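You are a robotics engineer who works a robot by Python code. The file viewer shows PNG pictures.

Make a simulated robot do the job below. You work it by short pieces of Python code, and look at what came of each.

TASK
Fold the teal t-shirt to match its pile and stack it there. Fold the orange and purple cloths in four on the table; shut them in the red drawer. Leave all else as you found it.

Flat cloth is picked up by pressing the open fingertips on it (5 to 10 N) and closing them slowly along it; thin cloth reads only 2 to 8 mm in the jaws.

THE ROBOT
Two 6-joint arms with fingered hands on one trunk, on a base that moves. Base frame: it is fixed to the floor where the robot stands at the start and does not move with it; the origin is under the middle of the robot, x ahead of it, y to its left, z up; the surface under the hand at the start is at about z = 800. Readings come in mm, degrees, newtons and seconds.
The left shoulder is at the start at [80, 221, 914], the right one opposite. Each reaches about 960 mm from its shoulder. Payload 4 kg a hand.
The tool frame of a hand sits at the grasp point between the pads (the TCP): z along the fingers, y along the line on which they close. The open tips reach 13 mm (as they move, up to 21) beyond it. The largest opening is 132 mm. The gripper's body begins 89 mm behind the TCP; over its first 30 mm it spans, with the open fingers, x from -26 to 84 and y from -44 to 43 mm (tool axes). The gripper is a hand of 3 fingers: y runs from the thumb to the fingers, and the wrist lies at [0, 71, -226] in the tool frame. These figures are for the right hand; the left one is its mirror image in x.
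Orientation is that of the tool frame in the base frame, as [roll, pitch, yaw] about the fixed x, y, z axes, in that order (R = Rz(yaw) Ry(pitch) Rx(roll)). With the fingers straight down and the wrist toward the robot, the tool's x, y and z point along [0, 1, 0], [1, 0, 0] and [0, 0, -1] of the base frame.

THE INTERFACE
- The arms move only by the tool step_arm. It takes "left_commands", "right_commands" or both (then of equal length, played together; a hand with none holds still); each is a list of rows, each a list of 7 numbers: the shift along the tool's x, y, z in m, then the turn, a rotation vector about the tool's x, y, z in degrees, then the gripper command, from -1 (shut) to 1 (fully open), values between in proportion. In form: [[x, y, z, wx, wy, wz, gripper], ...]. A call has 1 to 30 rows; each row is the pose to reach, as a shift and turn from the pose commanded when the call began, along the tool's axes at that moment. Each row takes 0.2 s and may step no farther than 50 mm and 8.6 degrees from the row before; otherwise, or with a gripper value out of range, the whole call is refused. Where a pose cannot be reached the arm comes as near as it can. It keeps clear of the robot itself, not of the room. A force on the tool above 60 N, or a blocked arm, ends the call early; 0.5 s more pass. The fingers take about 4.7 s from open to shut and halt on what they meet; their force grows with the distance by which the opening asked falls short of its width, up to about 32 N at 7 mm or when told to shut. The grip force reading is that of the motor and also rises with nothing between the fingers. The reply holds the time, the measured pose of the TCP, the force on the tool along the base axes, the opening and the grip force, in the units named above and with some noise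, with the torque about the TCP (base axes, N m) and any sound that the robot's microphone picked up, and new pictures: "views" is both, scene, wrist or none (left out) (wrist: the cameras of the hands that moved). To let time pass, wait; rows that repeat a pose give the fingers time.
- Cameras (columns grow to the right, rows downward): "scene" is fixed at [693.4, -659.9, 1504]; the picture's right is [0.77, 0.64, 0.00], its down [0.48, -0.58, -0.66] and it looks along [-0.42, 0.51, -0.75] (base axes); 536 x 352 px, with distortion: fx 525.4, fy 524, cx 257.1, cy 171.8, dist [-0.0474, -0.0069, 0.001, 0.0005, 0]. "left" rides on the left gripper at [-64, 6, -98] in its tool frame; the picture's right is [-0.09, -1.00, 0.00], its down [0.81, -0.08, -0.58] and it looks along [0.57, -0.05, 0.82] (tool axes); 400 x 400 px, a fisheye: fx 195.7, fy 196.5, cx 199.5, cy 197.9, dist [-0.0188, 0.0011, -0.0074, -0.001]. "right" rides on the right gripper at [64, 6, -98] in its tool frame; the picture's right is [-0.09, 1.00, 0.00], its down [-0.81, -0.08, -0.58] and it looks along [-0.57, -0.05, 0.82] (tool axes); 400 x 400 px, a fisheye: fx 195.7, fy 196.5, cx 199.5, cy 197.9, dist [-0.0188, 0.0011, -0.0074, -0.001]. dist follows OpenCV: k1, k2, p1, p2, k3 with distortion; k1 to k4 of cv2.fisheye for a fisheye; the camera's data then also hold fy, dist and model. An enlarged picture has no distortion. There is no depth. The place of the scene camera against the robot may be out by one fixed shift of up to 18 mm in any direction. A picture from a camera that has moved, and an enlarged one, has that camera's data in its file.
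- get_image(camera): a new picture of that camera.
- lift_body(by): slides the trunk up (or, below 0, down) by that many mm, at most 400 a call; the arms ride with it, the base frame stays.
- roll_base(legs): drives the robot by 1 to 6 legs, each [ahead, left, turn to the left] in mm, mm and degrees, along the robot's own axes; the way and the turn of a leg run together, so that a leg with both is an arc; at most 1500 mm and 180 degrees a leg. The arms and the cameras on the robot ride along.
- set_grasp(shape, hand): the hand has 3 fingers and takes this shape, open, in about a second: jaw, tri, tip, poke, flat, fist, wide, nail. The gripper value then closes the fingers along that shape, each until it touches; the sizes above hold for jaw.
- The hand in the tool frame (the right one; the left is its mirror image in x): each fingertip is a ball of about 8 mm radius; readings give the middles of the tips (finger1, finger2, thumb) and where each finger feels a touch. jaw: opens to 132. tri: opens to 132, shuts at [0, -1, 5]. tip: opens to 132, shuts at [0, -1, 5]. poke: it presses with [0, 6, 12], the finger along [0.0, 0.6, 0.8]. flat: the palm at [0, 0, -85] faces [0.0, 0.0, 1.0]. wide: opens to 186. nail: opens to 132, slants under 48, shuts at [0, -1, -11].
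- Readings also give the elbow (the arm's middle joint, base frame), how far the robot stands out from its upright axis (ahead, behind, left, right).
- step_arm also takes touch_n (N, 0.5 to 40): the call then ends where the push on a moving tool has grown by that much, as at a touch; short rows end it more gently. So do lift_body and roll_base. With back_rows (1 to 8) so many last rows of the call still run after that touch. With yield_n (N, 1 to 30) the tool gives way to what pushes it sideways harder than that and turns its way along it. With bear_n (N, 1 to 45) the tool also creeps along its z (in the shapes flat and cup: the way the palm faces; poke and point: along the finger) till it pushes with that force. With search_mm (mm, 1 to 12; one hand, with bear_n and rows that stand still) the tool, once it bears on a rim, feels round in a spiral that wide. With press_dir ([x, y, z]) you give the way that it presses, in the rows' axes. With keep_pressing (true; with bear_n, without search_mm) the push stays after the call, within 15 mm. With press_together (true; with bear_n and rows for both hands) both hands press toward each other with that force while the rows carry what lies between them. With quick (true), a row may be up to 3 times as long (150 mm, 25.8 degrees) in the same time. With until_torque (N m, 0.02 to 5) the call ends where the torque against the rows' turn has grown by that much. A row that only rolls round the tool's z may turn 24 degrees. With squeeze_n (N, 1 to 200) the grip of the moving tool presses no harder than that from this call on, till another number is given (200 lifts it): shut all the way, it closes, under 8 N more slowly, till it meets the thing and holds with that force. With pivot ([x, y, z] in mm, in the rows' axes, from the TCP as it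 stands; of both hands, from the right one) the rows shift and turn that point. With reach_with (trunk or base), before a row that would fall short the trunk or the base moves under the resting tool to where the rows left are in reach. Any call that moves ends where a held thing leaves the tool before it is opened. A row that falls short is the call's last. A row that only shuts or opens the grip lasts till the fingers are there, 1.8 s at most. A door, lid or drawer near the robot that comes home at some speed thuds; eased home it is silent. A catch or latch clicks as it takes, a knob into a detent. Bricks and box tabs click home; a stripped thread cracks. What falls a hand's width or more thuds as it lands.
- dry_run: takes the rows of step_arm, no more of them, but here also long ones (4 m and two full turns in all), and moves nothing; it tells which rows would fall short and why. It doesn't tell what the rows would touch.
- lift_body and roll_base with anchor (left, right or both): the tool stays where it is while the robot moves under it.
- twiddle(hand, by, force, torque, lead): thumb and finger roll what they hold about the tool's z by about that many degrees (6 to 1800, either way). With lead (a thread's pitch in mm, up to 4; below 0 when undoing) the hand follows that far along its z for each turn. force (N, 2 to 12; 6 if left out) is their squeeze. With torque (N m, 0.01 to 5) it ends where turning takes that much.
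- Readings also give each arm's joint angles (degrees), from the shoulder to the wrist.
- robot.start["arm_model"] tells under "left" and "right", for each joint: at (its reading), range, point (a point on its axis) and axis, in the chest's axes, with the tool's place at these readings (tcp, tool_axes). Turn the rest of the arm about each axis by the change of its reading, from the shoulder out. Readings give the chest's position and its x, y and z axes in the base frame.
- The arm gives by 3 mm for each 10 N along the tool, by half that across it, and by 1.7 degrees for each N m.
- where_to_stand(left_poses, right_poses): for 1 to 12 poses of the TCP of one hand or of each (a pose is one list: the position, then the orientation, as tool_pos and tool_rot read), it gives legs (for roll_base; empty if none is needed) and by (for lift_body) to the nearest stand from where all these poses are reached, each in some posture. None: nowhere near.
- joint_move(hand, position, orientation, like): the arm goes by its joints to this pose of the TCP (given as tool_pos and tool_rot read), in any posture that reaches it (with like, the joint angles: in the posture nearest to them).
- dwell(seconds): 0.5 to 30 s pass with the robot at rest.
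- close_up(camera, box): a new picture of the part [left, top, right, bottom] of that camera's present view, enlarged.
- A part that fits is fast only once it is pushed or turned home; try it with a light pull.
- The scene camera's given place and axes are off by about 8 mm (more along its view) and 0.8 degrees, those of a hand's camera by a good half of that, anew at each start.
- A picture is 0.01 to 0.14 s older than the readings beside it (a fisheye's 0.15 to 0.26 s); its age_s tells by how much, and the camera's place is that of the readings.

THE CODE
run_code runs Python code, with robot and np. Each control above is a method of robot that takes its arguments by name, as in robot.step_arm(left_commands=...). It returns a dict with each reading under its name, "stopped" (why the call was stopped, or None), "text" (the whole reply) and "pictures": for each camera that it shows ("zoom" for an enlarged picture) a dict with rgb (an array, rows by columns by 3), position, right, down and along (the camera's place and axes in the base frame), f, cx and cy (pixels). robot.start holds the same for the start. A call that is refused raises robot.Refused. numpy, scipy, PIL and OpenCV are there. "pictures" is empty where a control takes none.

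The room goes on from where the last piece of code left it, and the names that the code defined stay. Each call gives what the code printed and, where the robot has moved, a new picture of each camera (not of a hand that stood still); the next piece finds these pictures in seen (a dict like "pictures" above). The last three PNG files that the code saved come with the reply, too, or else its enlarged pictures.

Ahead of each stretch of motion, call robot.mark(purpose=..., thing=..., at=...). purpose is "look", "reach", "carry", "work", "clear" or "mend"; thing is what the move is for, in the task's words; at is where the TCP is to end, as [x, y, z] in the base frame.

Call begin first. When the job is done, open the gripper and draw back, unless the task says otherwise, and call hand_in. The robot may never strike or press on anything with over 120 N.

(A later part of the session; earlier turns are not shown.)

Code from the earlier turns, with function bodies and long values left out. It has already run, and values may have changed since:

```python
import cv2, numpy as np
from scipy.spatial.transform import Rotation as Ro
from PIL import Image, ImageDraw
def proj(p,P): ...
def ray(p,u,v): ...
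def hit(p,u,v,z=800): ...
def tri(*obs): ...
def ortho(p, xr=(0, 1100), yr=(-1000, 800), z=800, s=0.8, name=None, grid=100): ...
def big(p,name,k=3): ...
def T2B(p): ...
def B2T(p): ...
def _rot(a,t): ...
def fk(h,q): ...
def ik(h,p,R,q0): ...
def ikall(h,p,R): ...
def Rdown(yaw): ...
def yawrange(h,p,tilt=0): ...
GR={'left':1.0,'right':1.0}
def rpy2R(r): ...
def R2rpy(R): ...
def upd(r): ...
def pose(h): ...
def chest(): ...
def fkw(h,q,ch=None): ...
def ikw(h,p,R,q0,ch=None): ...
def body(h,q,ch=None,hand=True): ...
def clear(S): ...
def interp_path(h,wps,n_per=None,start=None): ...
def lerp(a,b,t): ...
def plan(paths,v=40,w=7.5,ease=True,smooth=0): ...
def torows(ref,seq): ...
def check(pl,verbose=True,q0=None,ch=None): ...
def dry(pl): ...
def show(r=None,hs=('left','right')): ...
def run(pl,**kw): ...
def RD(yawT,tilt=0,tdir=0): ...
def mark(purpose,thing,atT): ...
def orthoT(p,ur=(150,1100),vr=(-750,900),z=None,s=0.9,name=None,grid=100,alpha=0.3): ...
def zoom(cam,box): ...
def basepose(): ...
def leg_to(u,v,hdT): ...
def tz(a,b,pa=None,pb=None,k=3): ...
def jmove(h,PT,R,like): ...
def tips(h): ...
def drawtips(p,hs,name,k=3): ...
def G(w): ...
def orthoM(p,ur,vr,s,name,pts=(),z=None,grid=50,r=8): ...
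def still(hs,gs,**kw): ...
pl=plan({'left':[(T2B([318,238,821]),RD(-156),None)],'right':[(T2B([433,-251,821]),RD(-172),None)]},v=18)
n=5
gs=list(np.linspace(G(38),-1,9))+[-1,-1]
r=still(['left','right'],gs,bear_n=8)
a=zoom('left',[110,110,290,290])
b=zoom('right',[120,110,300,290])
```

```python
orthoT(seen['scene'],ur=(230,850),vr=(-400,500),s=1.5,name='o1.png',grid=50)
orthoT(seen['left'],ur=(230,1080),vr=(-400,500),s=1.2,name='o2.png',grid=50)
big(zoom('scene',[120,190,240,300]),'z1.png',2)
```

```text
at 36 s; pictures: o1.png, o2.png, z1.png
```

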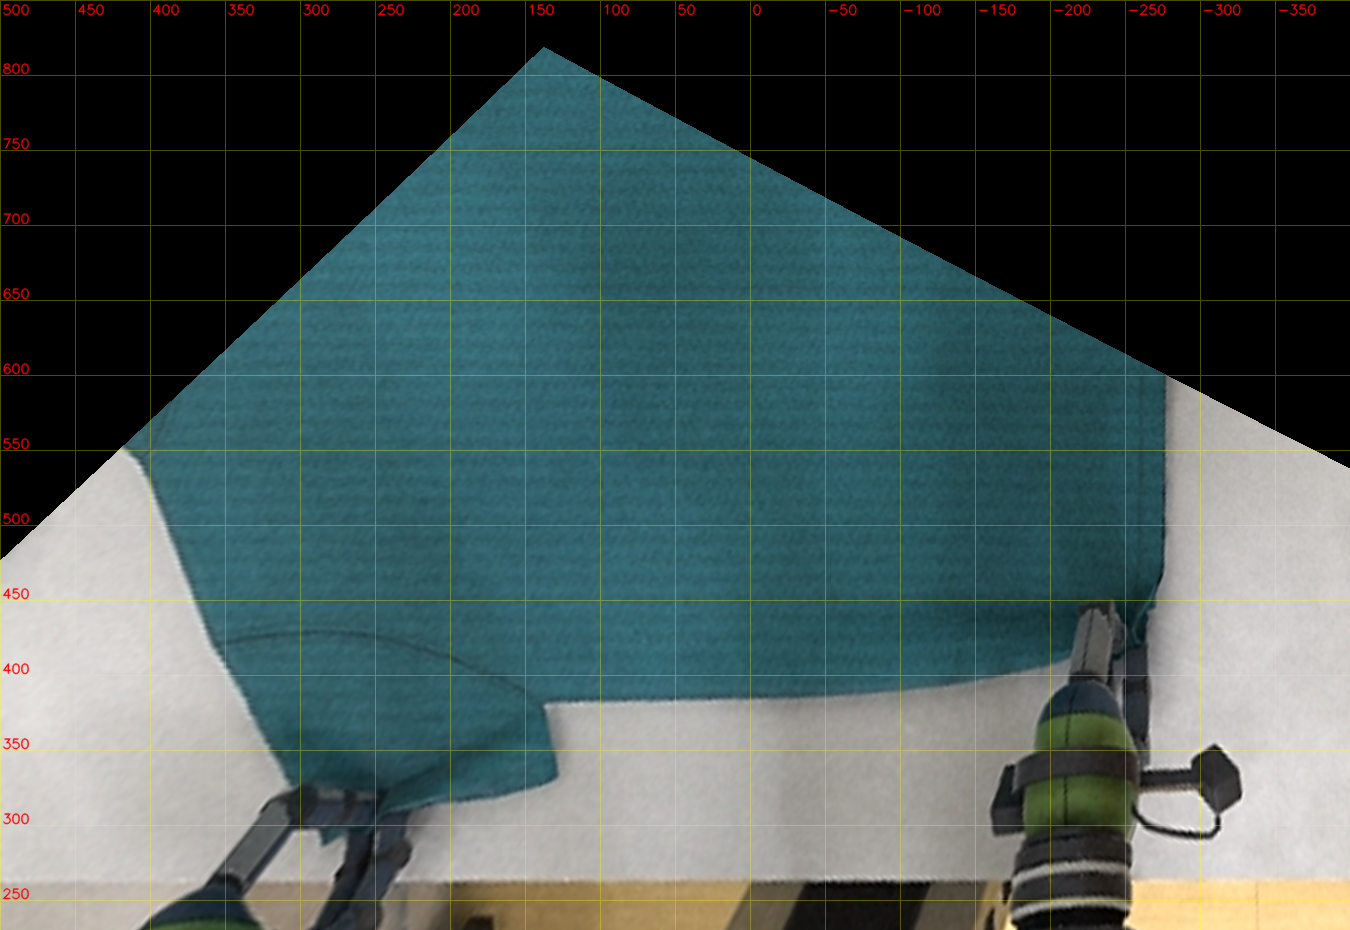

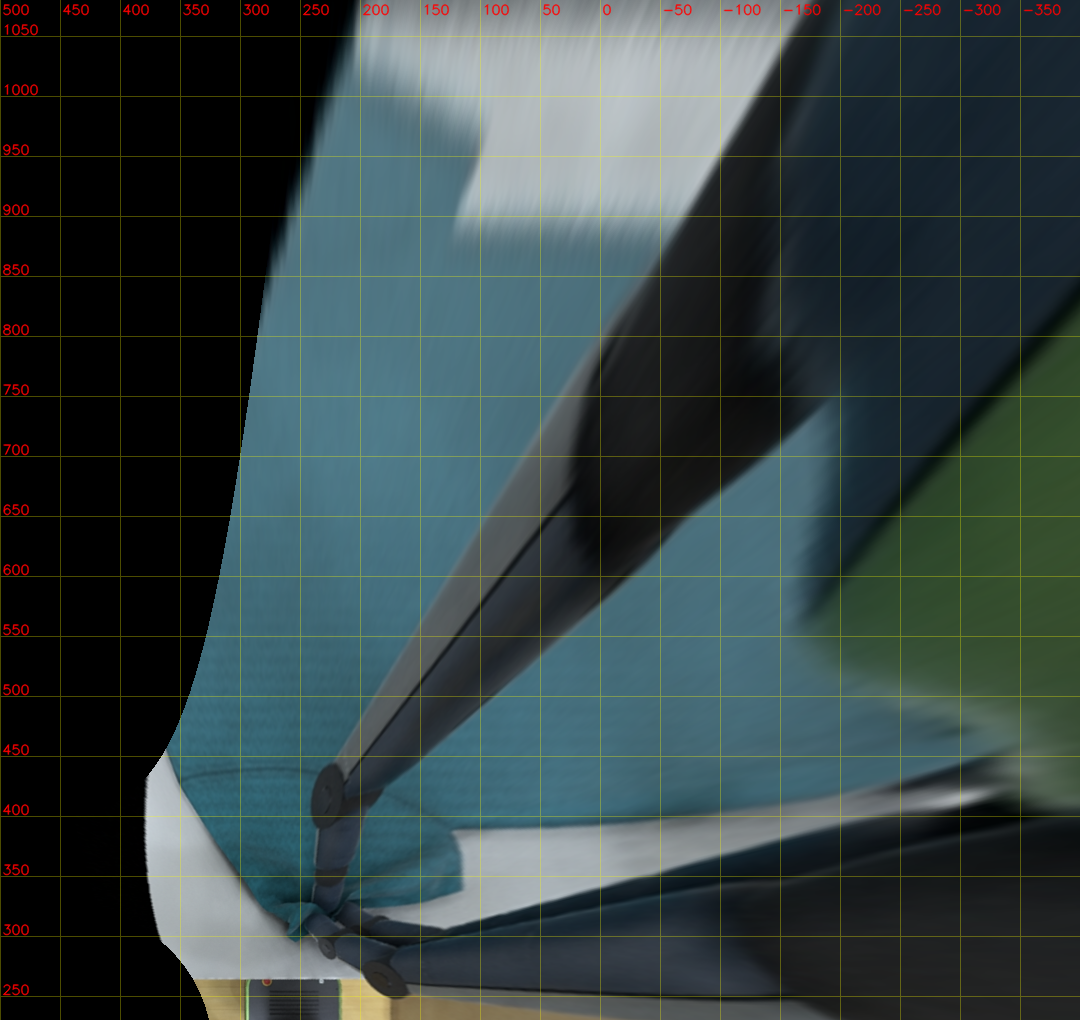

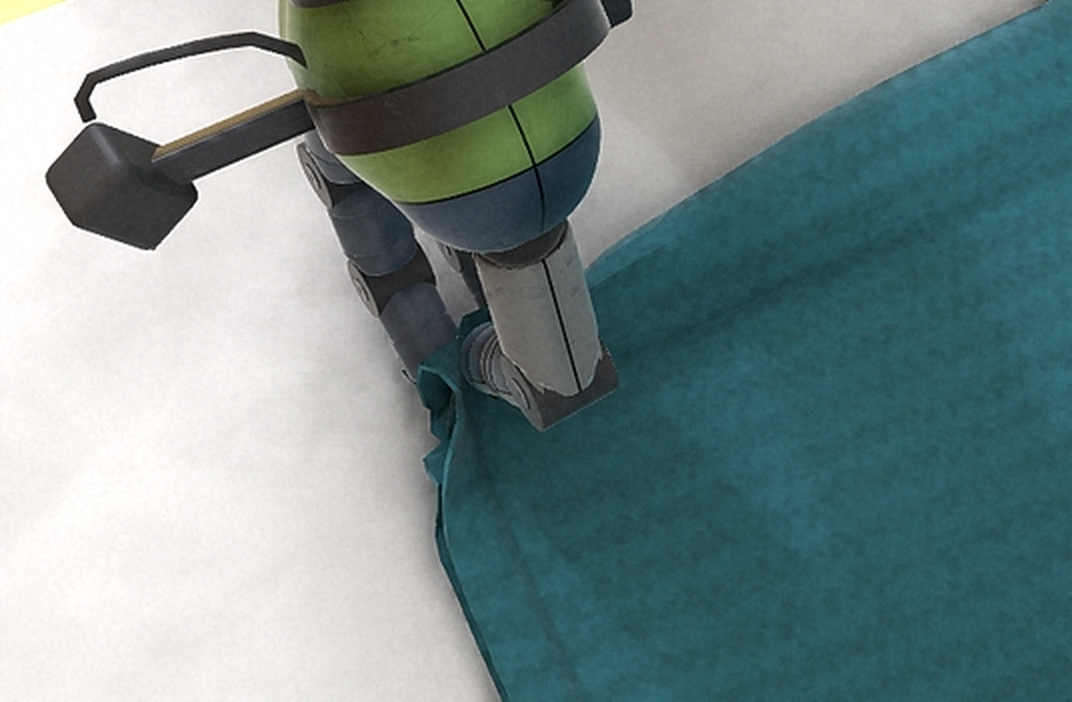

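```python
def slerpR(Ra,Rb,t): return Ra@Ro.from_rotvec(Ro.from_matrix(Ra.T@Rb).as_rotvec()*t).as_matrix()
def foldseq(h,PT1,R1,H,N,t1=1.0,t0=0.0,bulge=(0,0,0),start=None,pw=1.0):
    p0,R0=start or pose(h); a=B2T(p0); b=np.array(PT1,float); out=[]
    for k in range(1,N+1):
        x=k/N; t=t0+(t1-t0)*(0.6*x+0.4*(0.5-0.5*np.cos(np.pi*x)))
        hh=0.45*(1-abs(2*t-1))+0.55*np.sin(np.pi*t)**pw
        P=a+(b-a)*t+np.array([0,0,H*hh])+np.array(bulge)*np.sin(np.pi*t)
        out.append((T2B(P),slerpR(R0,R1,t),GR[h]))
    return out
S0={h:pose(h) for h in('left','right')}
EL,ER=[672,238,822],[560,-256,822]
pl={'left':foldseq('left',EL,RD(-171,12,180),160,24,0.92,bulge=(0,3,0)),'right':foldseq('right',ER,RD(-178,12,180),62,24,0.92,bulge=(0,-2,0))}
check(pl); print(B2T(pl['left'][-1][0]),B2T(pl['right'][-1][0]))
mark('work','teal t-shirt',EL)
r=run(pl); show(r)
orthoT(seen['scene'],ur=(230,850),vr=(-400,500),s=1.5,name='o1.png',grid=50)
```

```text
left rows 24 ikerr 0.0 jump 4 clear {'table': 98, 'wallL': 439, 'wallR': 813, 'wallB': 342} 
   qmin [ -18.  -24.   80.  -24. -110. -166.] qmax [  -5.   30.  138.   -9.  -82. -142.] end [  -5.   30.   80.   -9.  -82. -166.]
right rows 24 ikerr 0.0 jump 2 clear {'table': 91, 'wallL': 917, 'wallR': 316, 'wallB': 436} 
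   qmin [ 12.  -7.  98.   7. -93. 156.] qmax [ 17.  16. 121.  15. -79. 167.] end [ 12.  16.  98.   7. -86. 167.]
   arm-arm 303
[643.6 238.7 854.7] [ 549.8 -256.1  834.2]
left T [644.3 238.9 851.6] yaw -169 z [-19.  -0. -98.] F [-1.5 -0.1  0.7] w 7.7 gf 32.2 q [  -5.   29.   81.   -9.  -83. -166.]
right T [ 549.8 -256.   829.9] yaw -177 z [-19.   0. -98.] F [-0.6 -0.1  0.2] w 7.5 gf 31.9 q [ 12.  15.  99.   8. -86. 167.]
t 41.1 chestT [  -7.1   58.2 1313.3] base [9.5, 60.6, -23.2]
at 41 s; pictures: scene, right, left, o1.png
```

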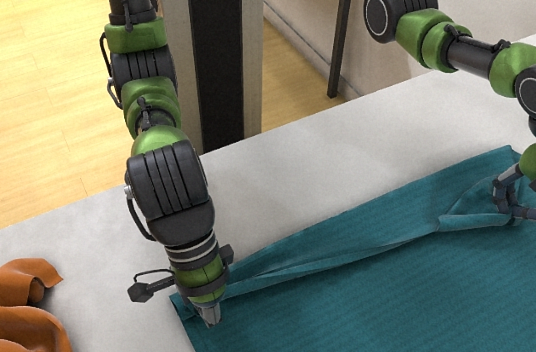

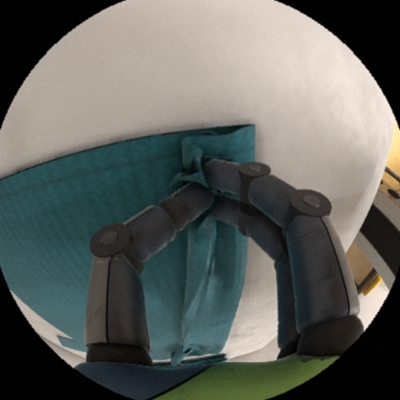

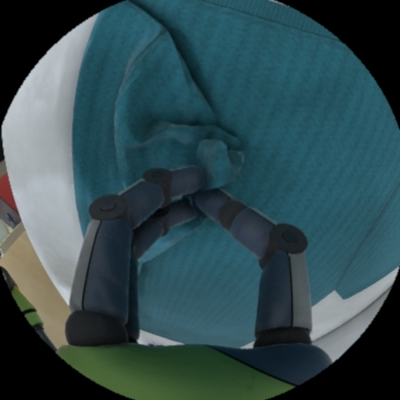

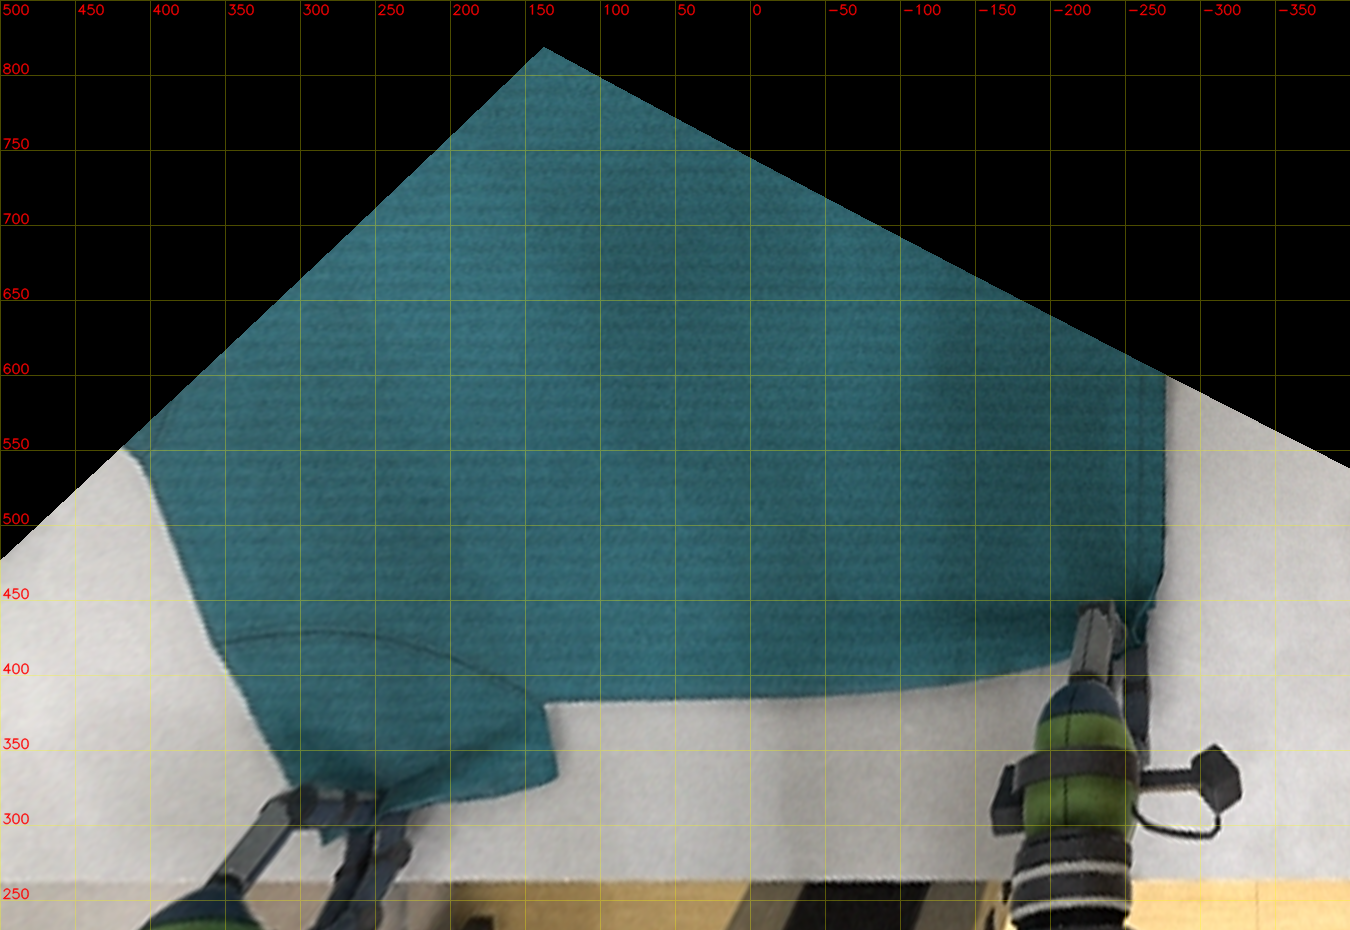

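```python
def img(c): return robot.get_image(camera=c)['pictures'][c]
orthoT(img('scene'),ur=(350,850),vr=(-400,500),s=1.6,name='o1.png',grid=50,z=803)
orthoT(img('left'),ur=(400,950),vr=(-100,500),s=1.6,name='o2.png',grid=50,z=803)
orthoT(img('right'),ur=(400,950),vr=(-350,250),s=1.6,name='o3.png',grid=50,z=803)
```

```text
at 41 s; pictures: o1.png, o2.png, o3.png
```

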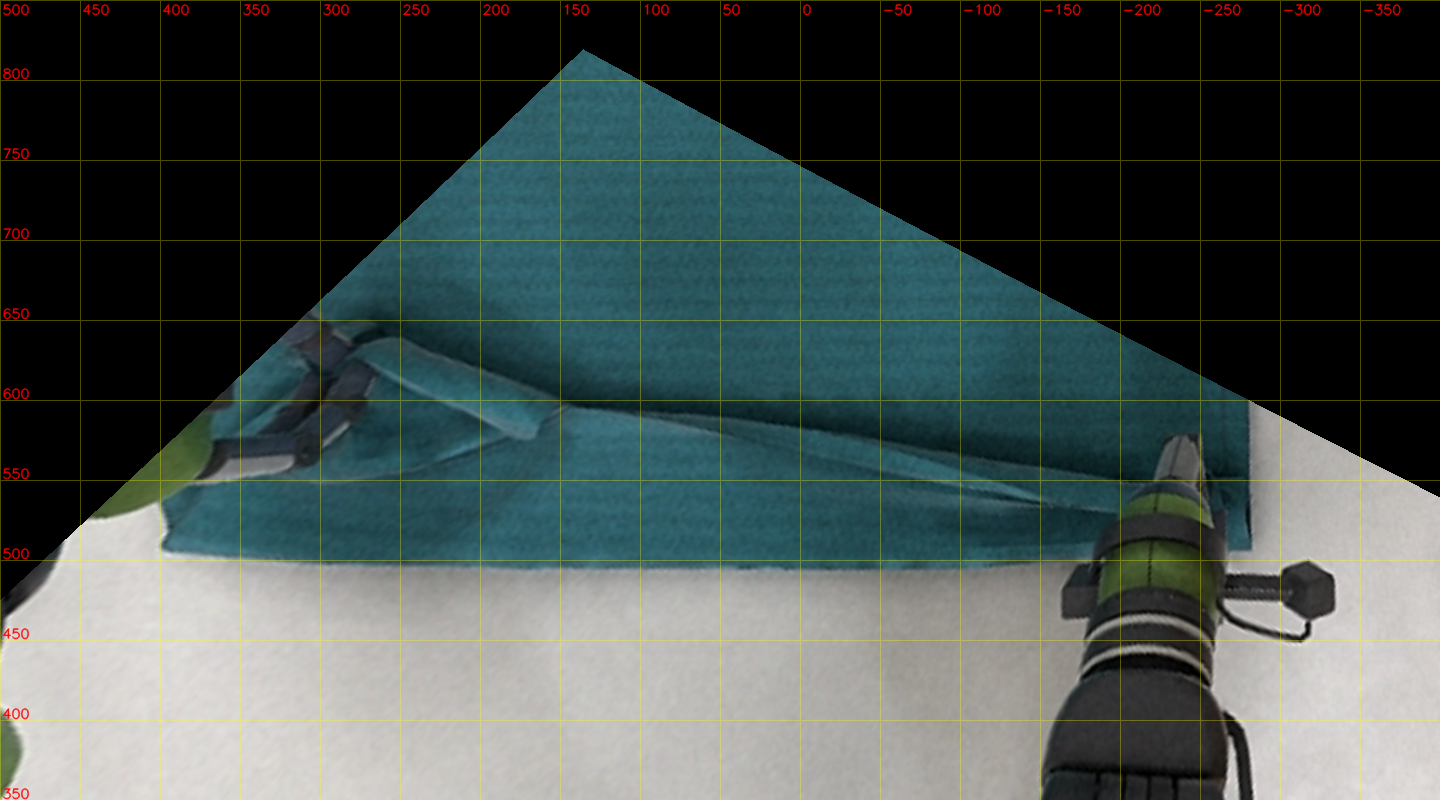

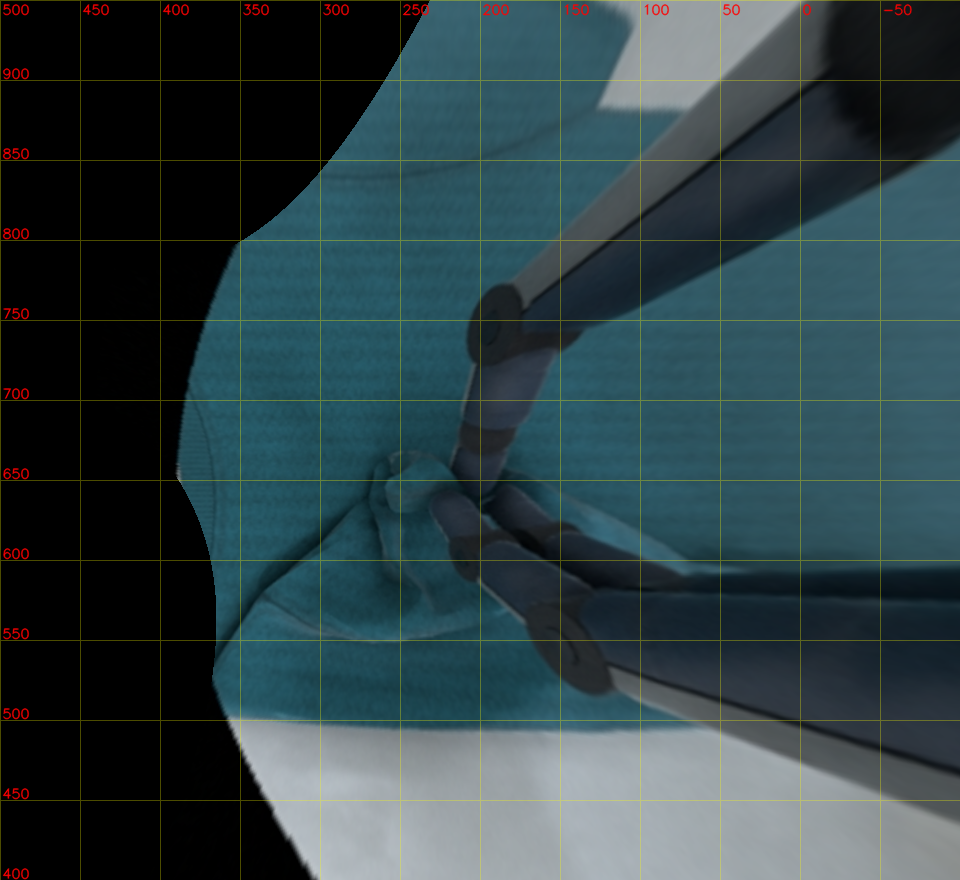

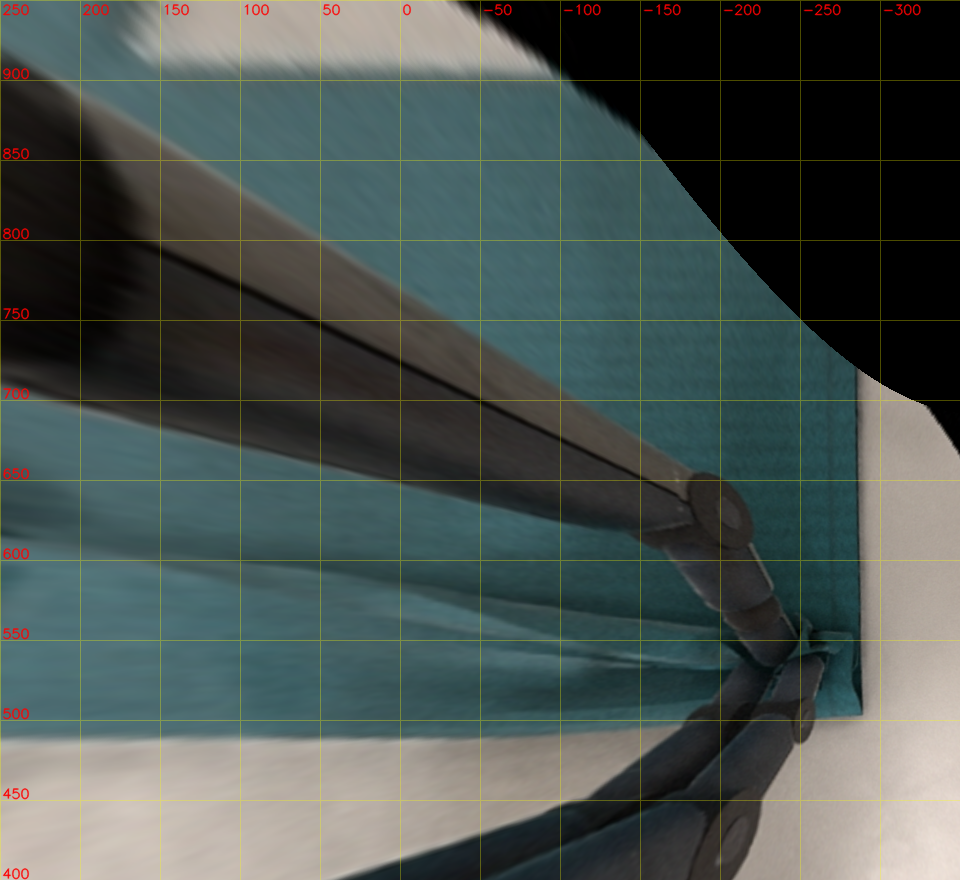

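```python
mark('work','teal t-shirt',[672,239,822])
pl=plan({'left':[(T2B([652,239,824]),RD(-171,8,180),-1)],'right':[(T2B([550,-256,821]),RD(-178,8,180),-1)]},v=12,ease=False)
a=plan({'left':[(T2B([672,239,823]),RD(-171),G(44))],'right':[(T2B([570,-256,822]),RD(-178),G(44))]},v=1000,w=100,ease=False)
for h in pl:
    s=pl[h][-1]; pl[h]+=[lerp(s,a[h][-1],t) for t in np.linspace(0,1,9)[1:]]+[a[h][-1]]
r=run(pl); show(r)
def look(ur=(350,850),vr=(-400,500),s=1.6,z=803,cams=('scene',)):
    for i,c in enumerate(cams): orthoT(img(c),ur=ur,vr=vr,s=s,name=f'o{i+1}.png',grid=50,z=z,alpha=0.2)
def pair(boxL=[110,110,290,290],boxR=[110,110,290,290],name='z1.png'):
    a=zoom('left',boxL); b=zoom('right',boxR)
    Image.fromarray(np.hstack([a['rgb'],b['rgb']])).resize((1600,800),Image.LANCZOS).save(name)
look(); pair([90,80,310,300],[90,80,310,300])
```

```text
left T [671.5 239.4 822.6] yaw -171 z [  -1.   -0. -100.] F [-1.2  1.   1.6] w 43.3 gf 0.1 q [  -5.   25.   81.  -10.  -68. -165.]
right T [ 570.4 -256.4  821.7] yaw -178 z [  -1.    0. -100.] F [-0.1 -0.   1. ] w 44.7 gf 0.1 q [ 12.  11. 101.  10. -74. 166.]
t 44.2 chestT [  -7.4   58.2 1313.3] base [9.5, 60.6, -23.2]
at 44 s; pictures: scene, right, left, o1.png, z1.png
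```

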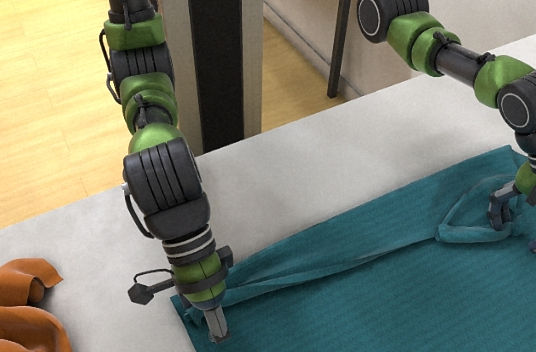

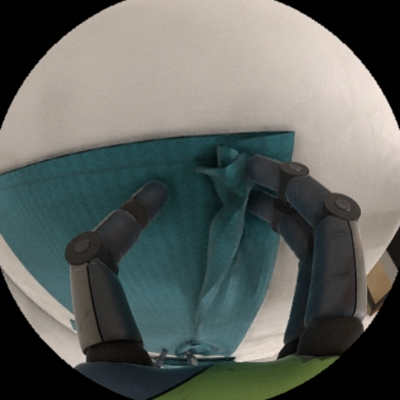

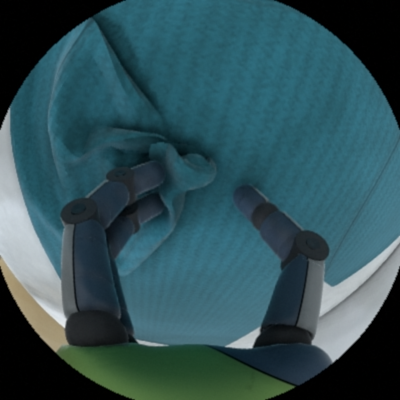

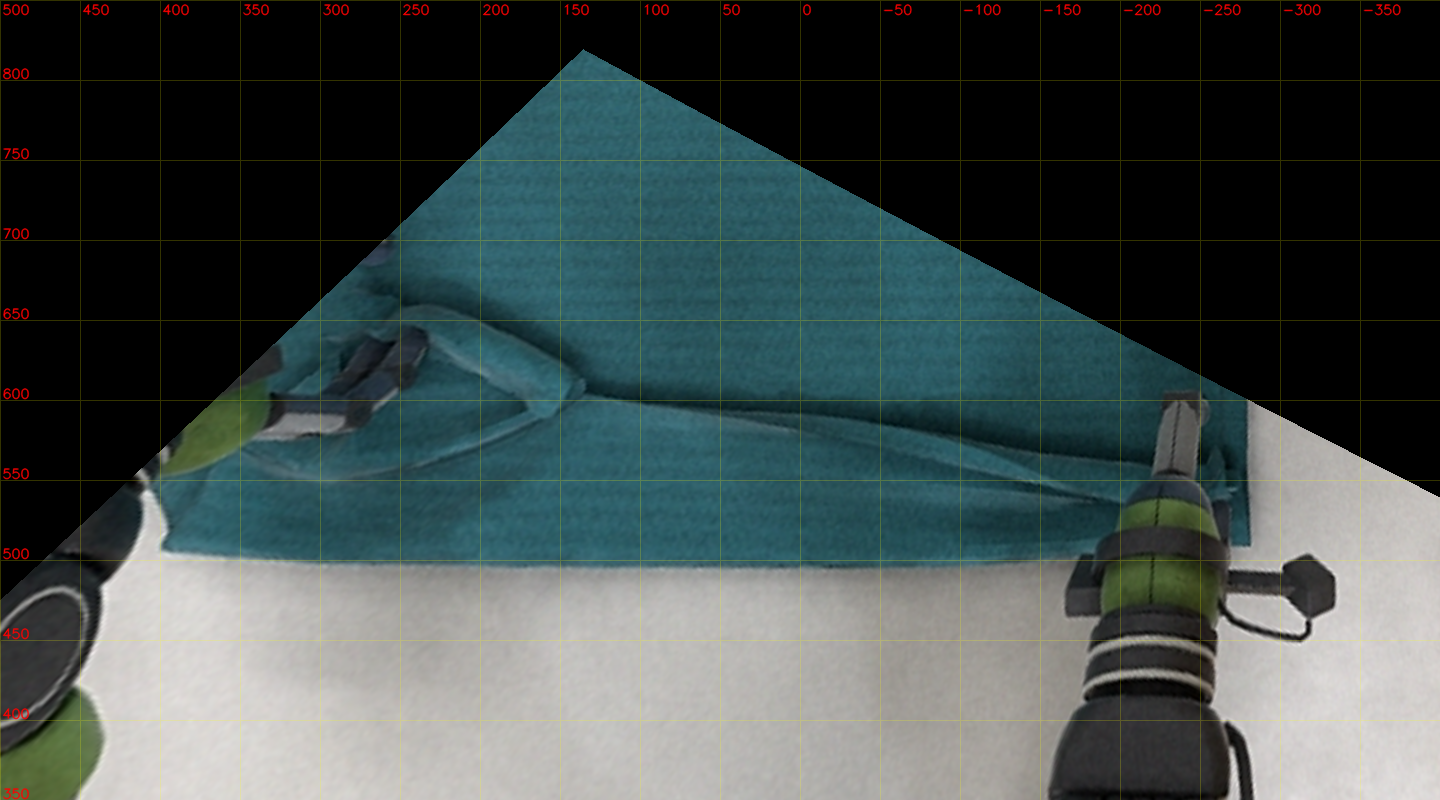

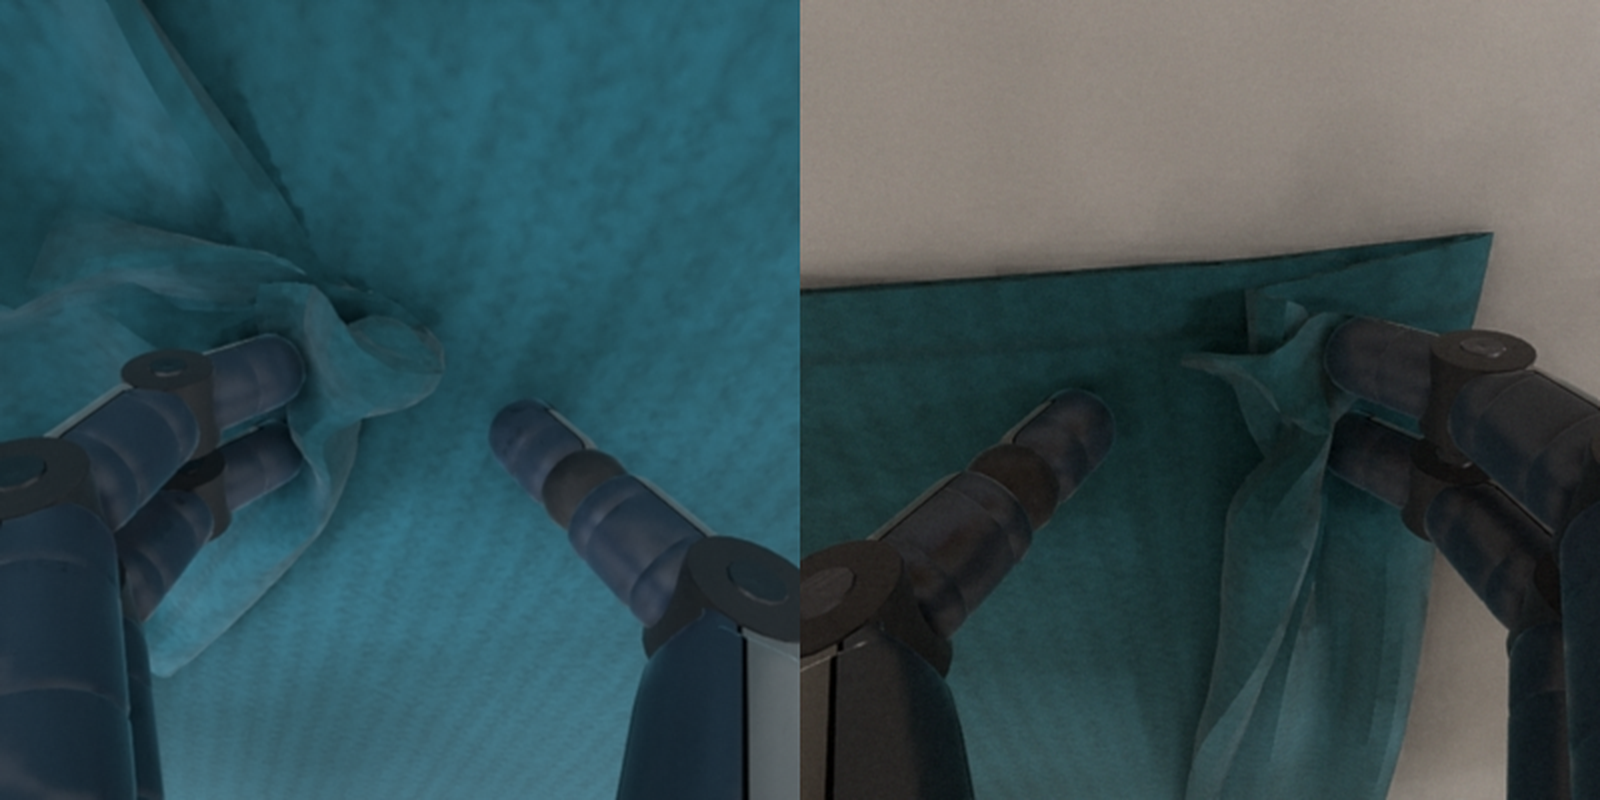

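```python
mark('clear','teal t-shirt',[790,225,870])
pl=plan({'left':[(T2B([760,228,822]),None,None),(T2B([785,225,865]),RD(-169),None)],'right':[(T2B([635,-257,821]),None,None),(T2B([665,-257,865]),RD(-175),None)]},v=14,smooth=1)
check(pl)
r=run(pl); show(r)
look(); pair([60,60,340,340],[60,60,340,340])
```

```text
left rows 12 ikerr 0.0 jump 5 clear {'table': 97, 'wallL': 496, 'wallR': 811, 'wallB': 224} 
   qmin [  -6.   27.   48.  -13.  -67. -165.] qmax [  -5.   48.   78.  -10.  -57. -160.] end [  -6.   48.   48.  -13.  -58. -160.]
right rows 12 ikerr 0.0 jump 2 clear {'table': 96, 'wallL': 942, 'wallR': 315, 'wallB': 345} 
   qmin [ 11.  12.  85.   9. -74. 165.] qmax [ 12.  27. 100.  11. -70. 167.] end [ 11.  27.  85.  11. -74. 165.]
   arm-arm 322
left T [785.  224.2 865.5] yaw -169 z [   1.   -0. -100.] F [-1.1  0.1  1.1] w 44.0 gf 0.0 q [  -6.   47.   51.  -13.  -59. -160.]
right T [ 664.5 -257.2  865.2] yaw -175 z [  -0.    1. -100.] F [-0.5 -0.3  0.4] w 43.3 gf 0.1 q [ 11.  27.  86.  11. -74. 165.]
t 48.0 chestT [  -6.2   58.  1313.3] base [9.5, 60.6, -23.2]
at 48 s; pictures: scene, right, left, o1.png, z1.png
```

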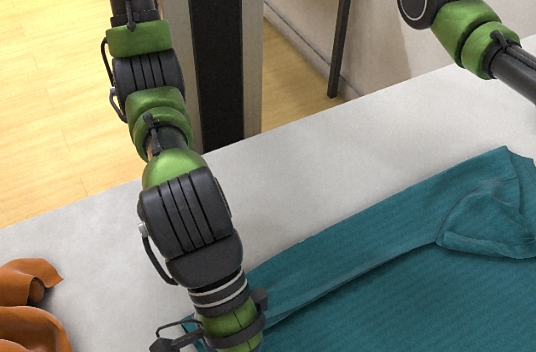

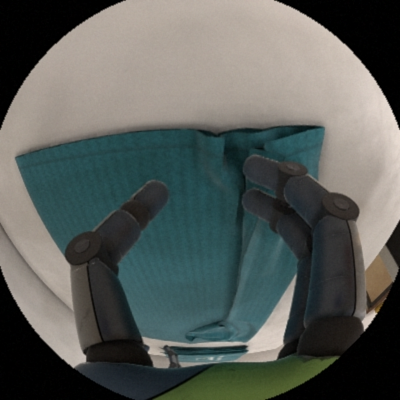

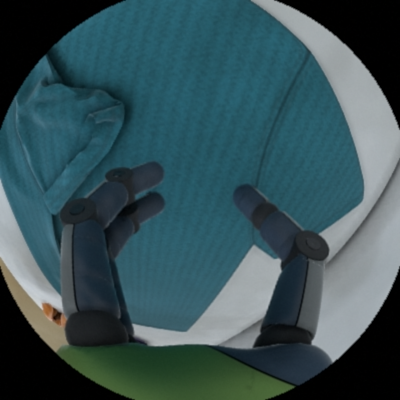

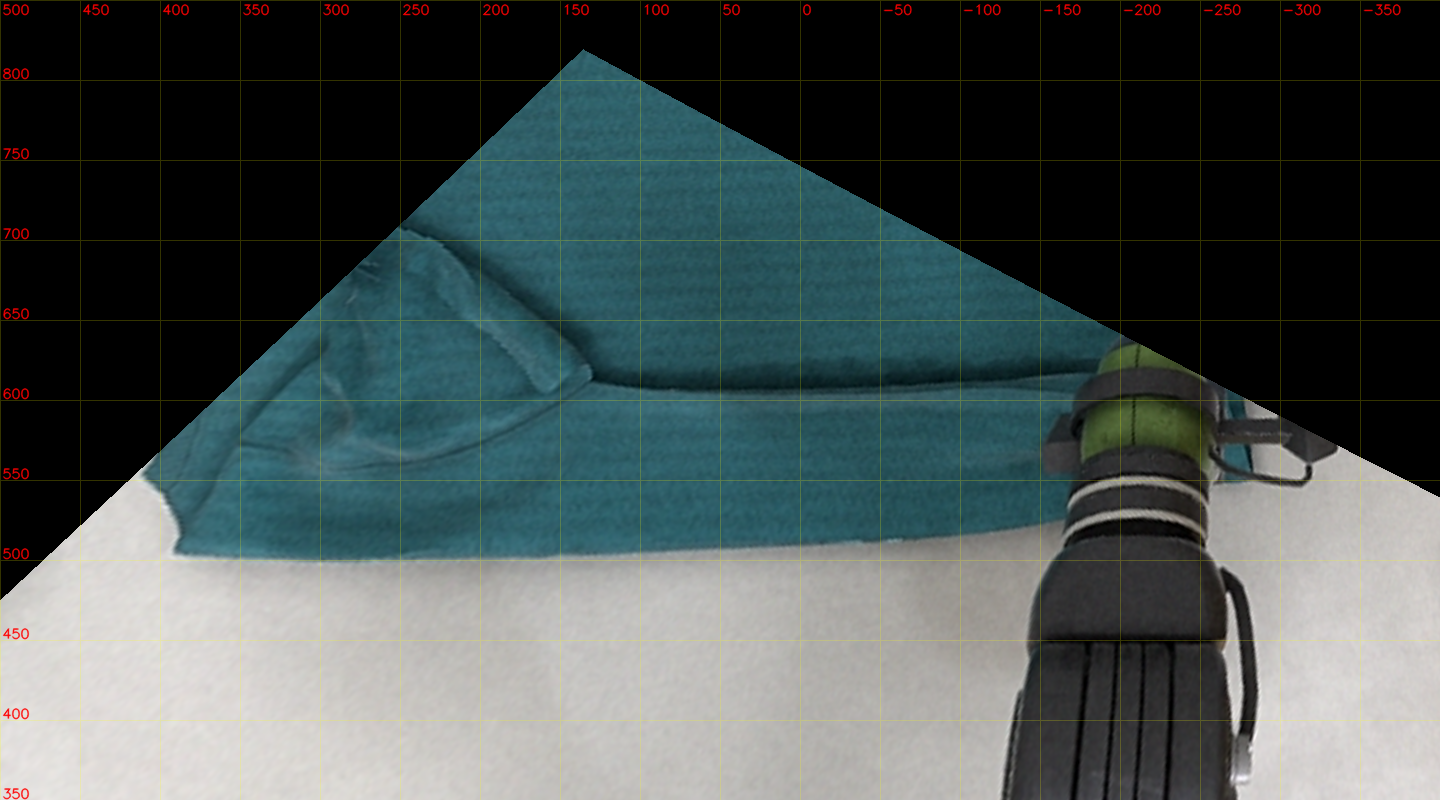

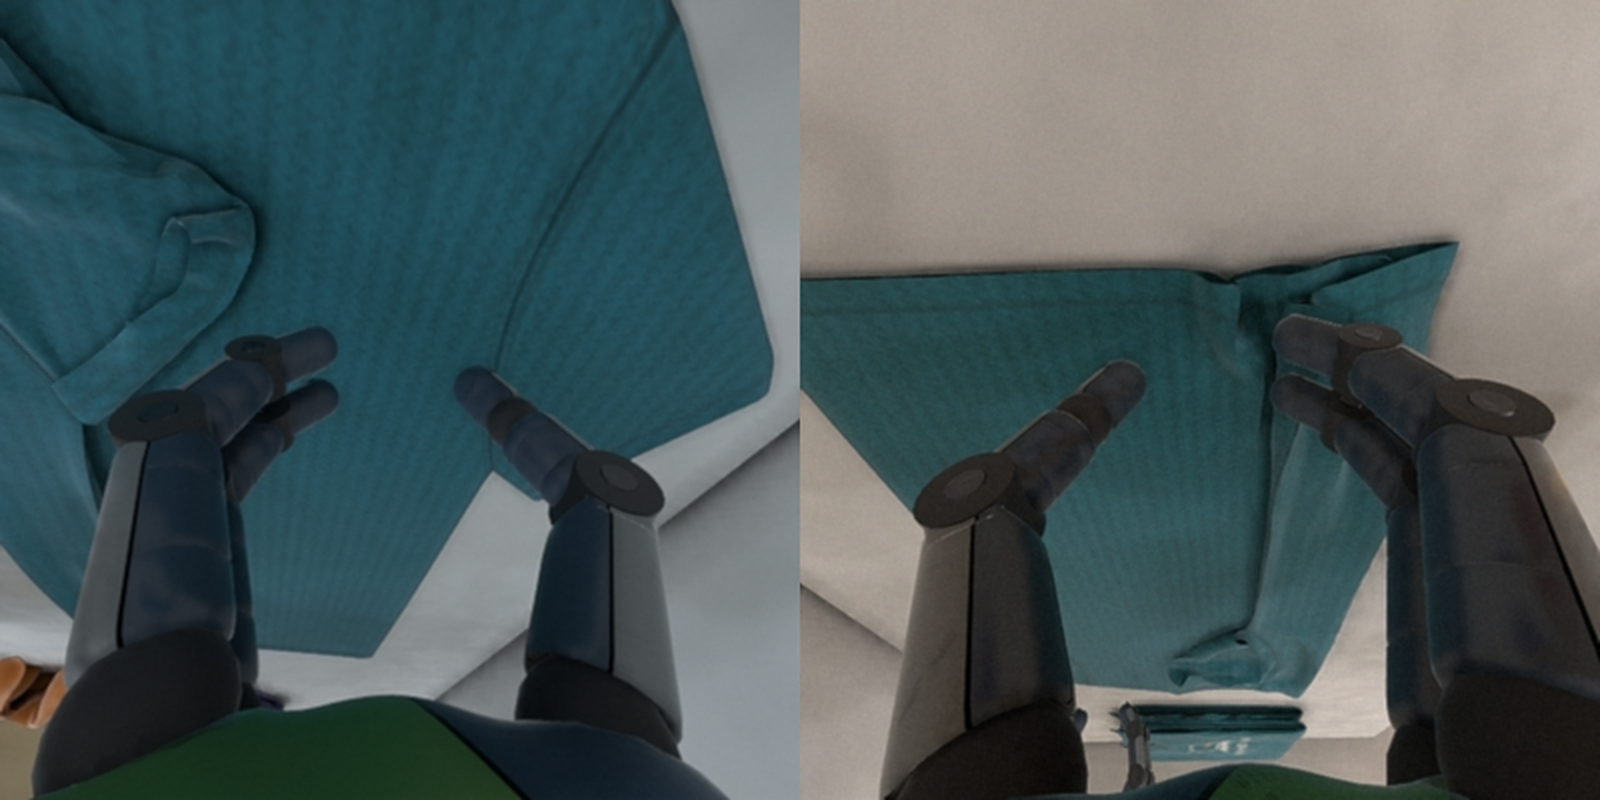

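```python
orthoT(img('right'),ur=(450,950),vr=(-350,150),s=2,name='o1.png',grid=50,z=803)
orthoT(img('left'),ur=(550,1080),vr=(-100,450),s=1.8,name='o2.png',grid=50,z=802)
big(zoom('right',[180,90,340,250]),'z1.png',3)
```

```text
at 48 s; pictures: o1.png, o2.png, z1.png
```

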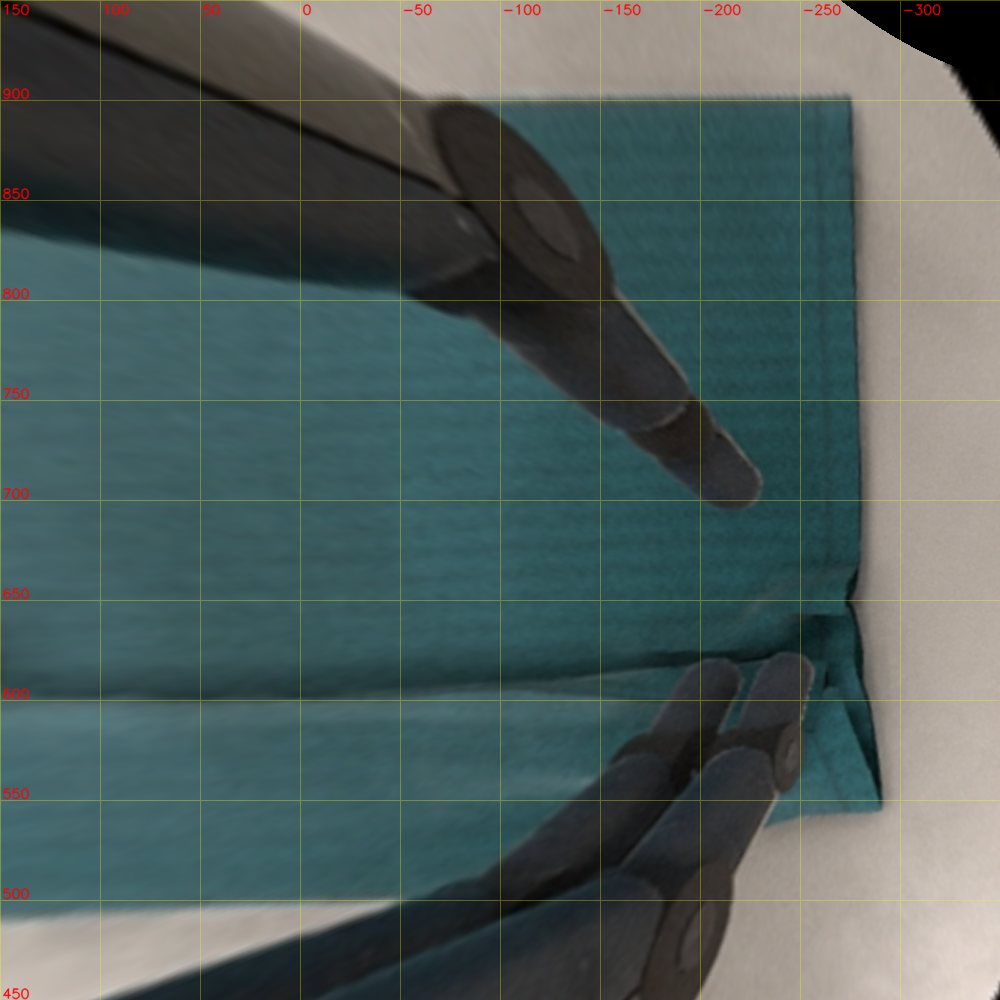

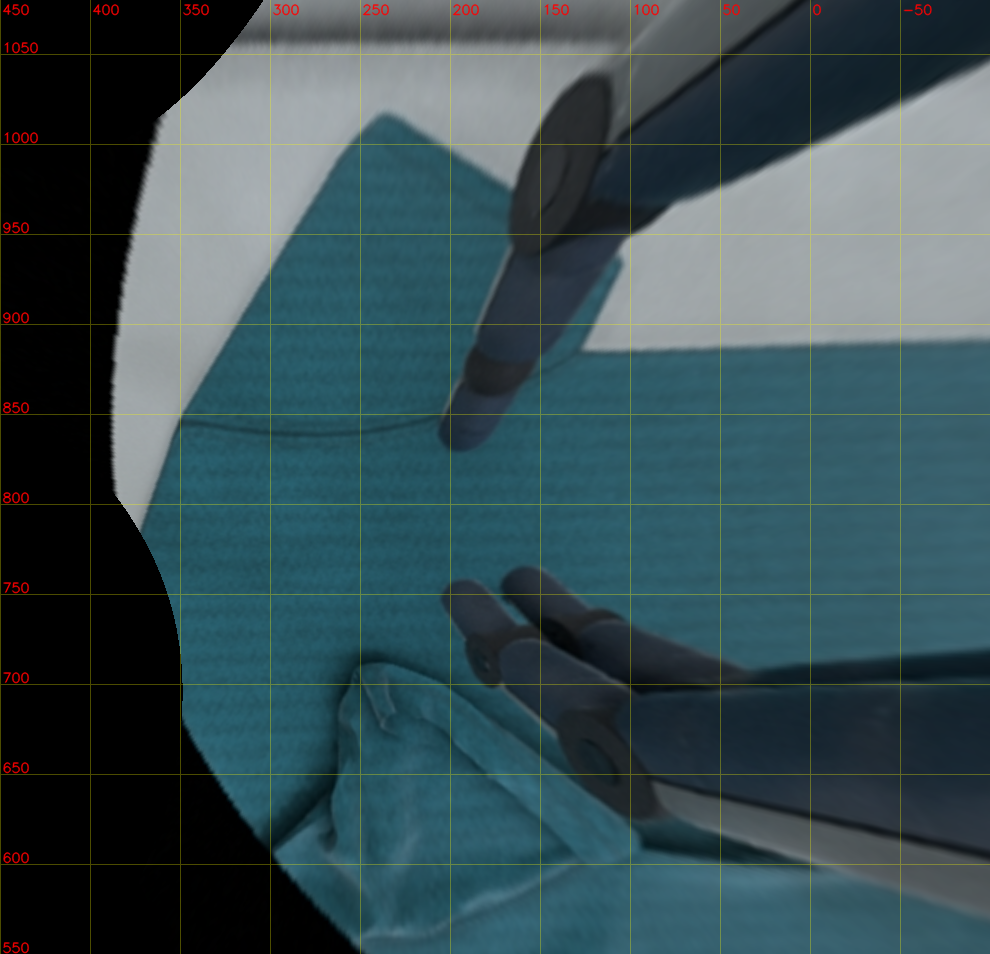

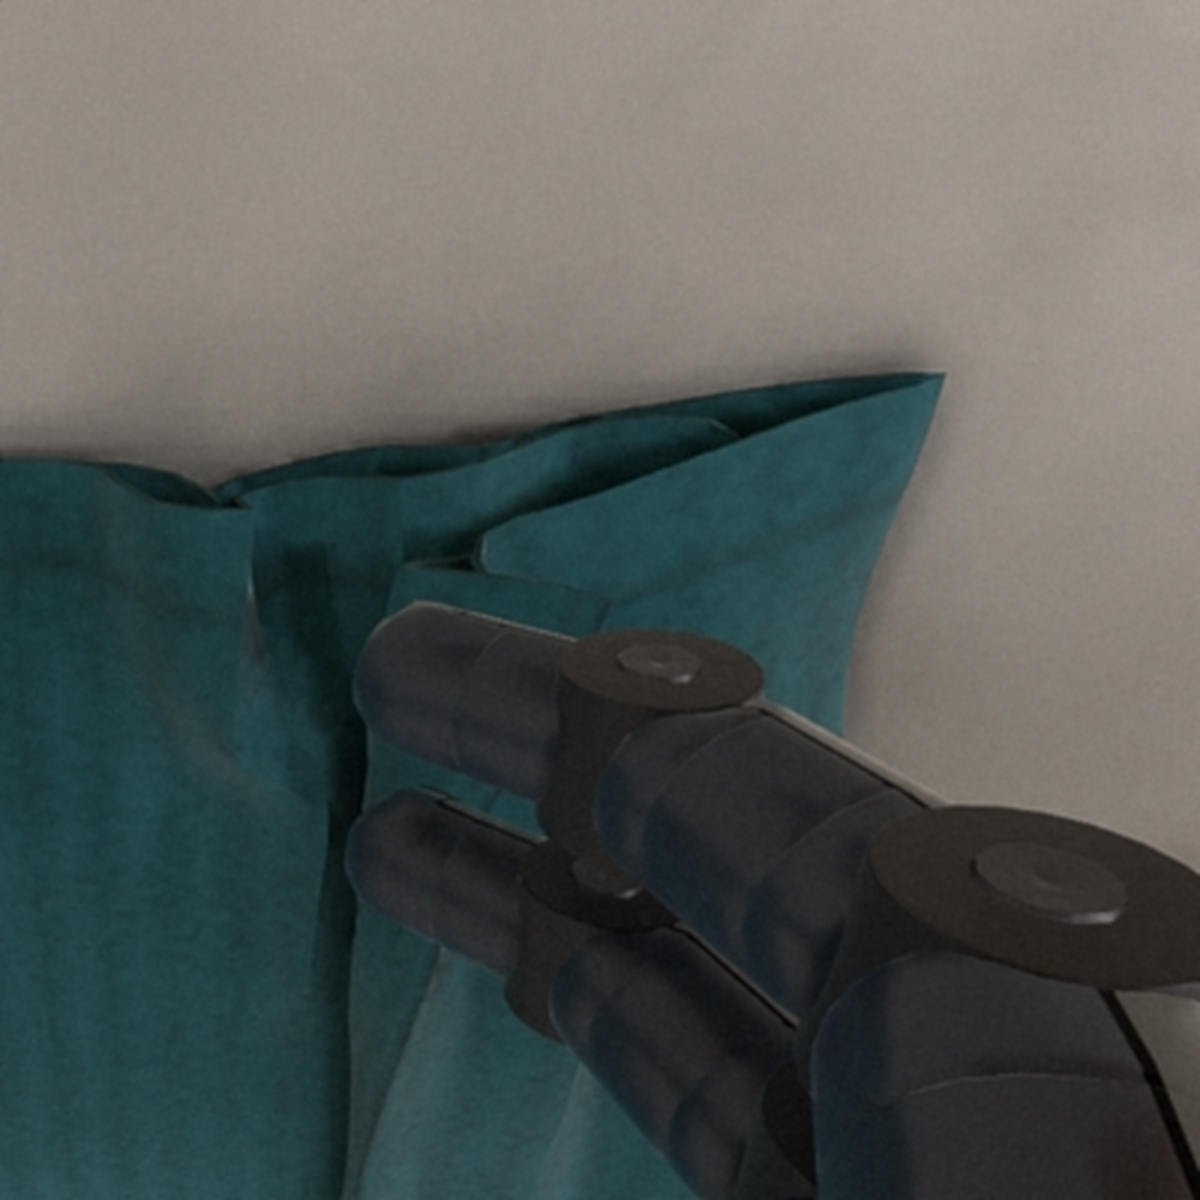

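```python
mark('mend','teal t-shirt',[545,-260,820])
pl=plan({'right':[(T2B([600,-260,852]),RD(-177,6,0),None),(T2B([587,-260,827]),RD(-177,9,0),None)]},v=22,smooth=1); r=run(pl)
p,R=pose('right')
d=R.T@T2B([-47,2,0])/1000
rows=[[0,0,0,0,0,0,G(44)]]*4+[[*(d*t),0,0,0,G(44)] for t in np.linspace(0,1,7)[1:]]
pdn=[float(x) for x in R.T@np.array([0,0,-1.])]
r=upd(robot.step_arm(right_commands=[[float(x) for x in a] for a in rows],bear_n=4,press_dir=pdn)); show(r,['right'])
orthoT(img('right'),ur=(450,950),vr=(-350,150),s=2,name='o2.png',grid=50,z=803); look()
```

```text
right T [ 540.7 -257.8  820.6] yaw -177 z [ 16.  -0. -99.] F [ 1.2 -0.   2.2] w 43.6 gf 0.1 q [ 15.   1. 111.  15. -65. 161.]
t 52.2 chestT [  -7.1   58.2 1313.4] base [9.5, 60.6, -23.2]
at 52 s; pictures: scene, right, o2.png, o1.png
```

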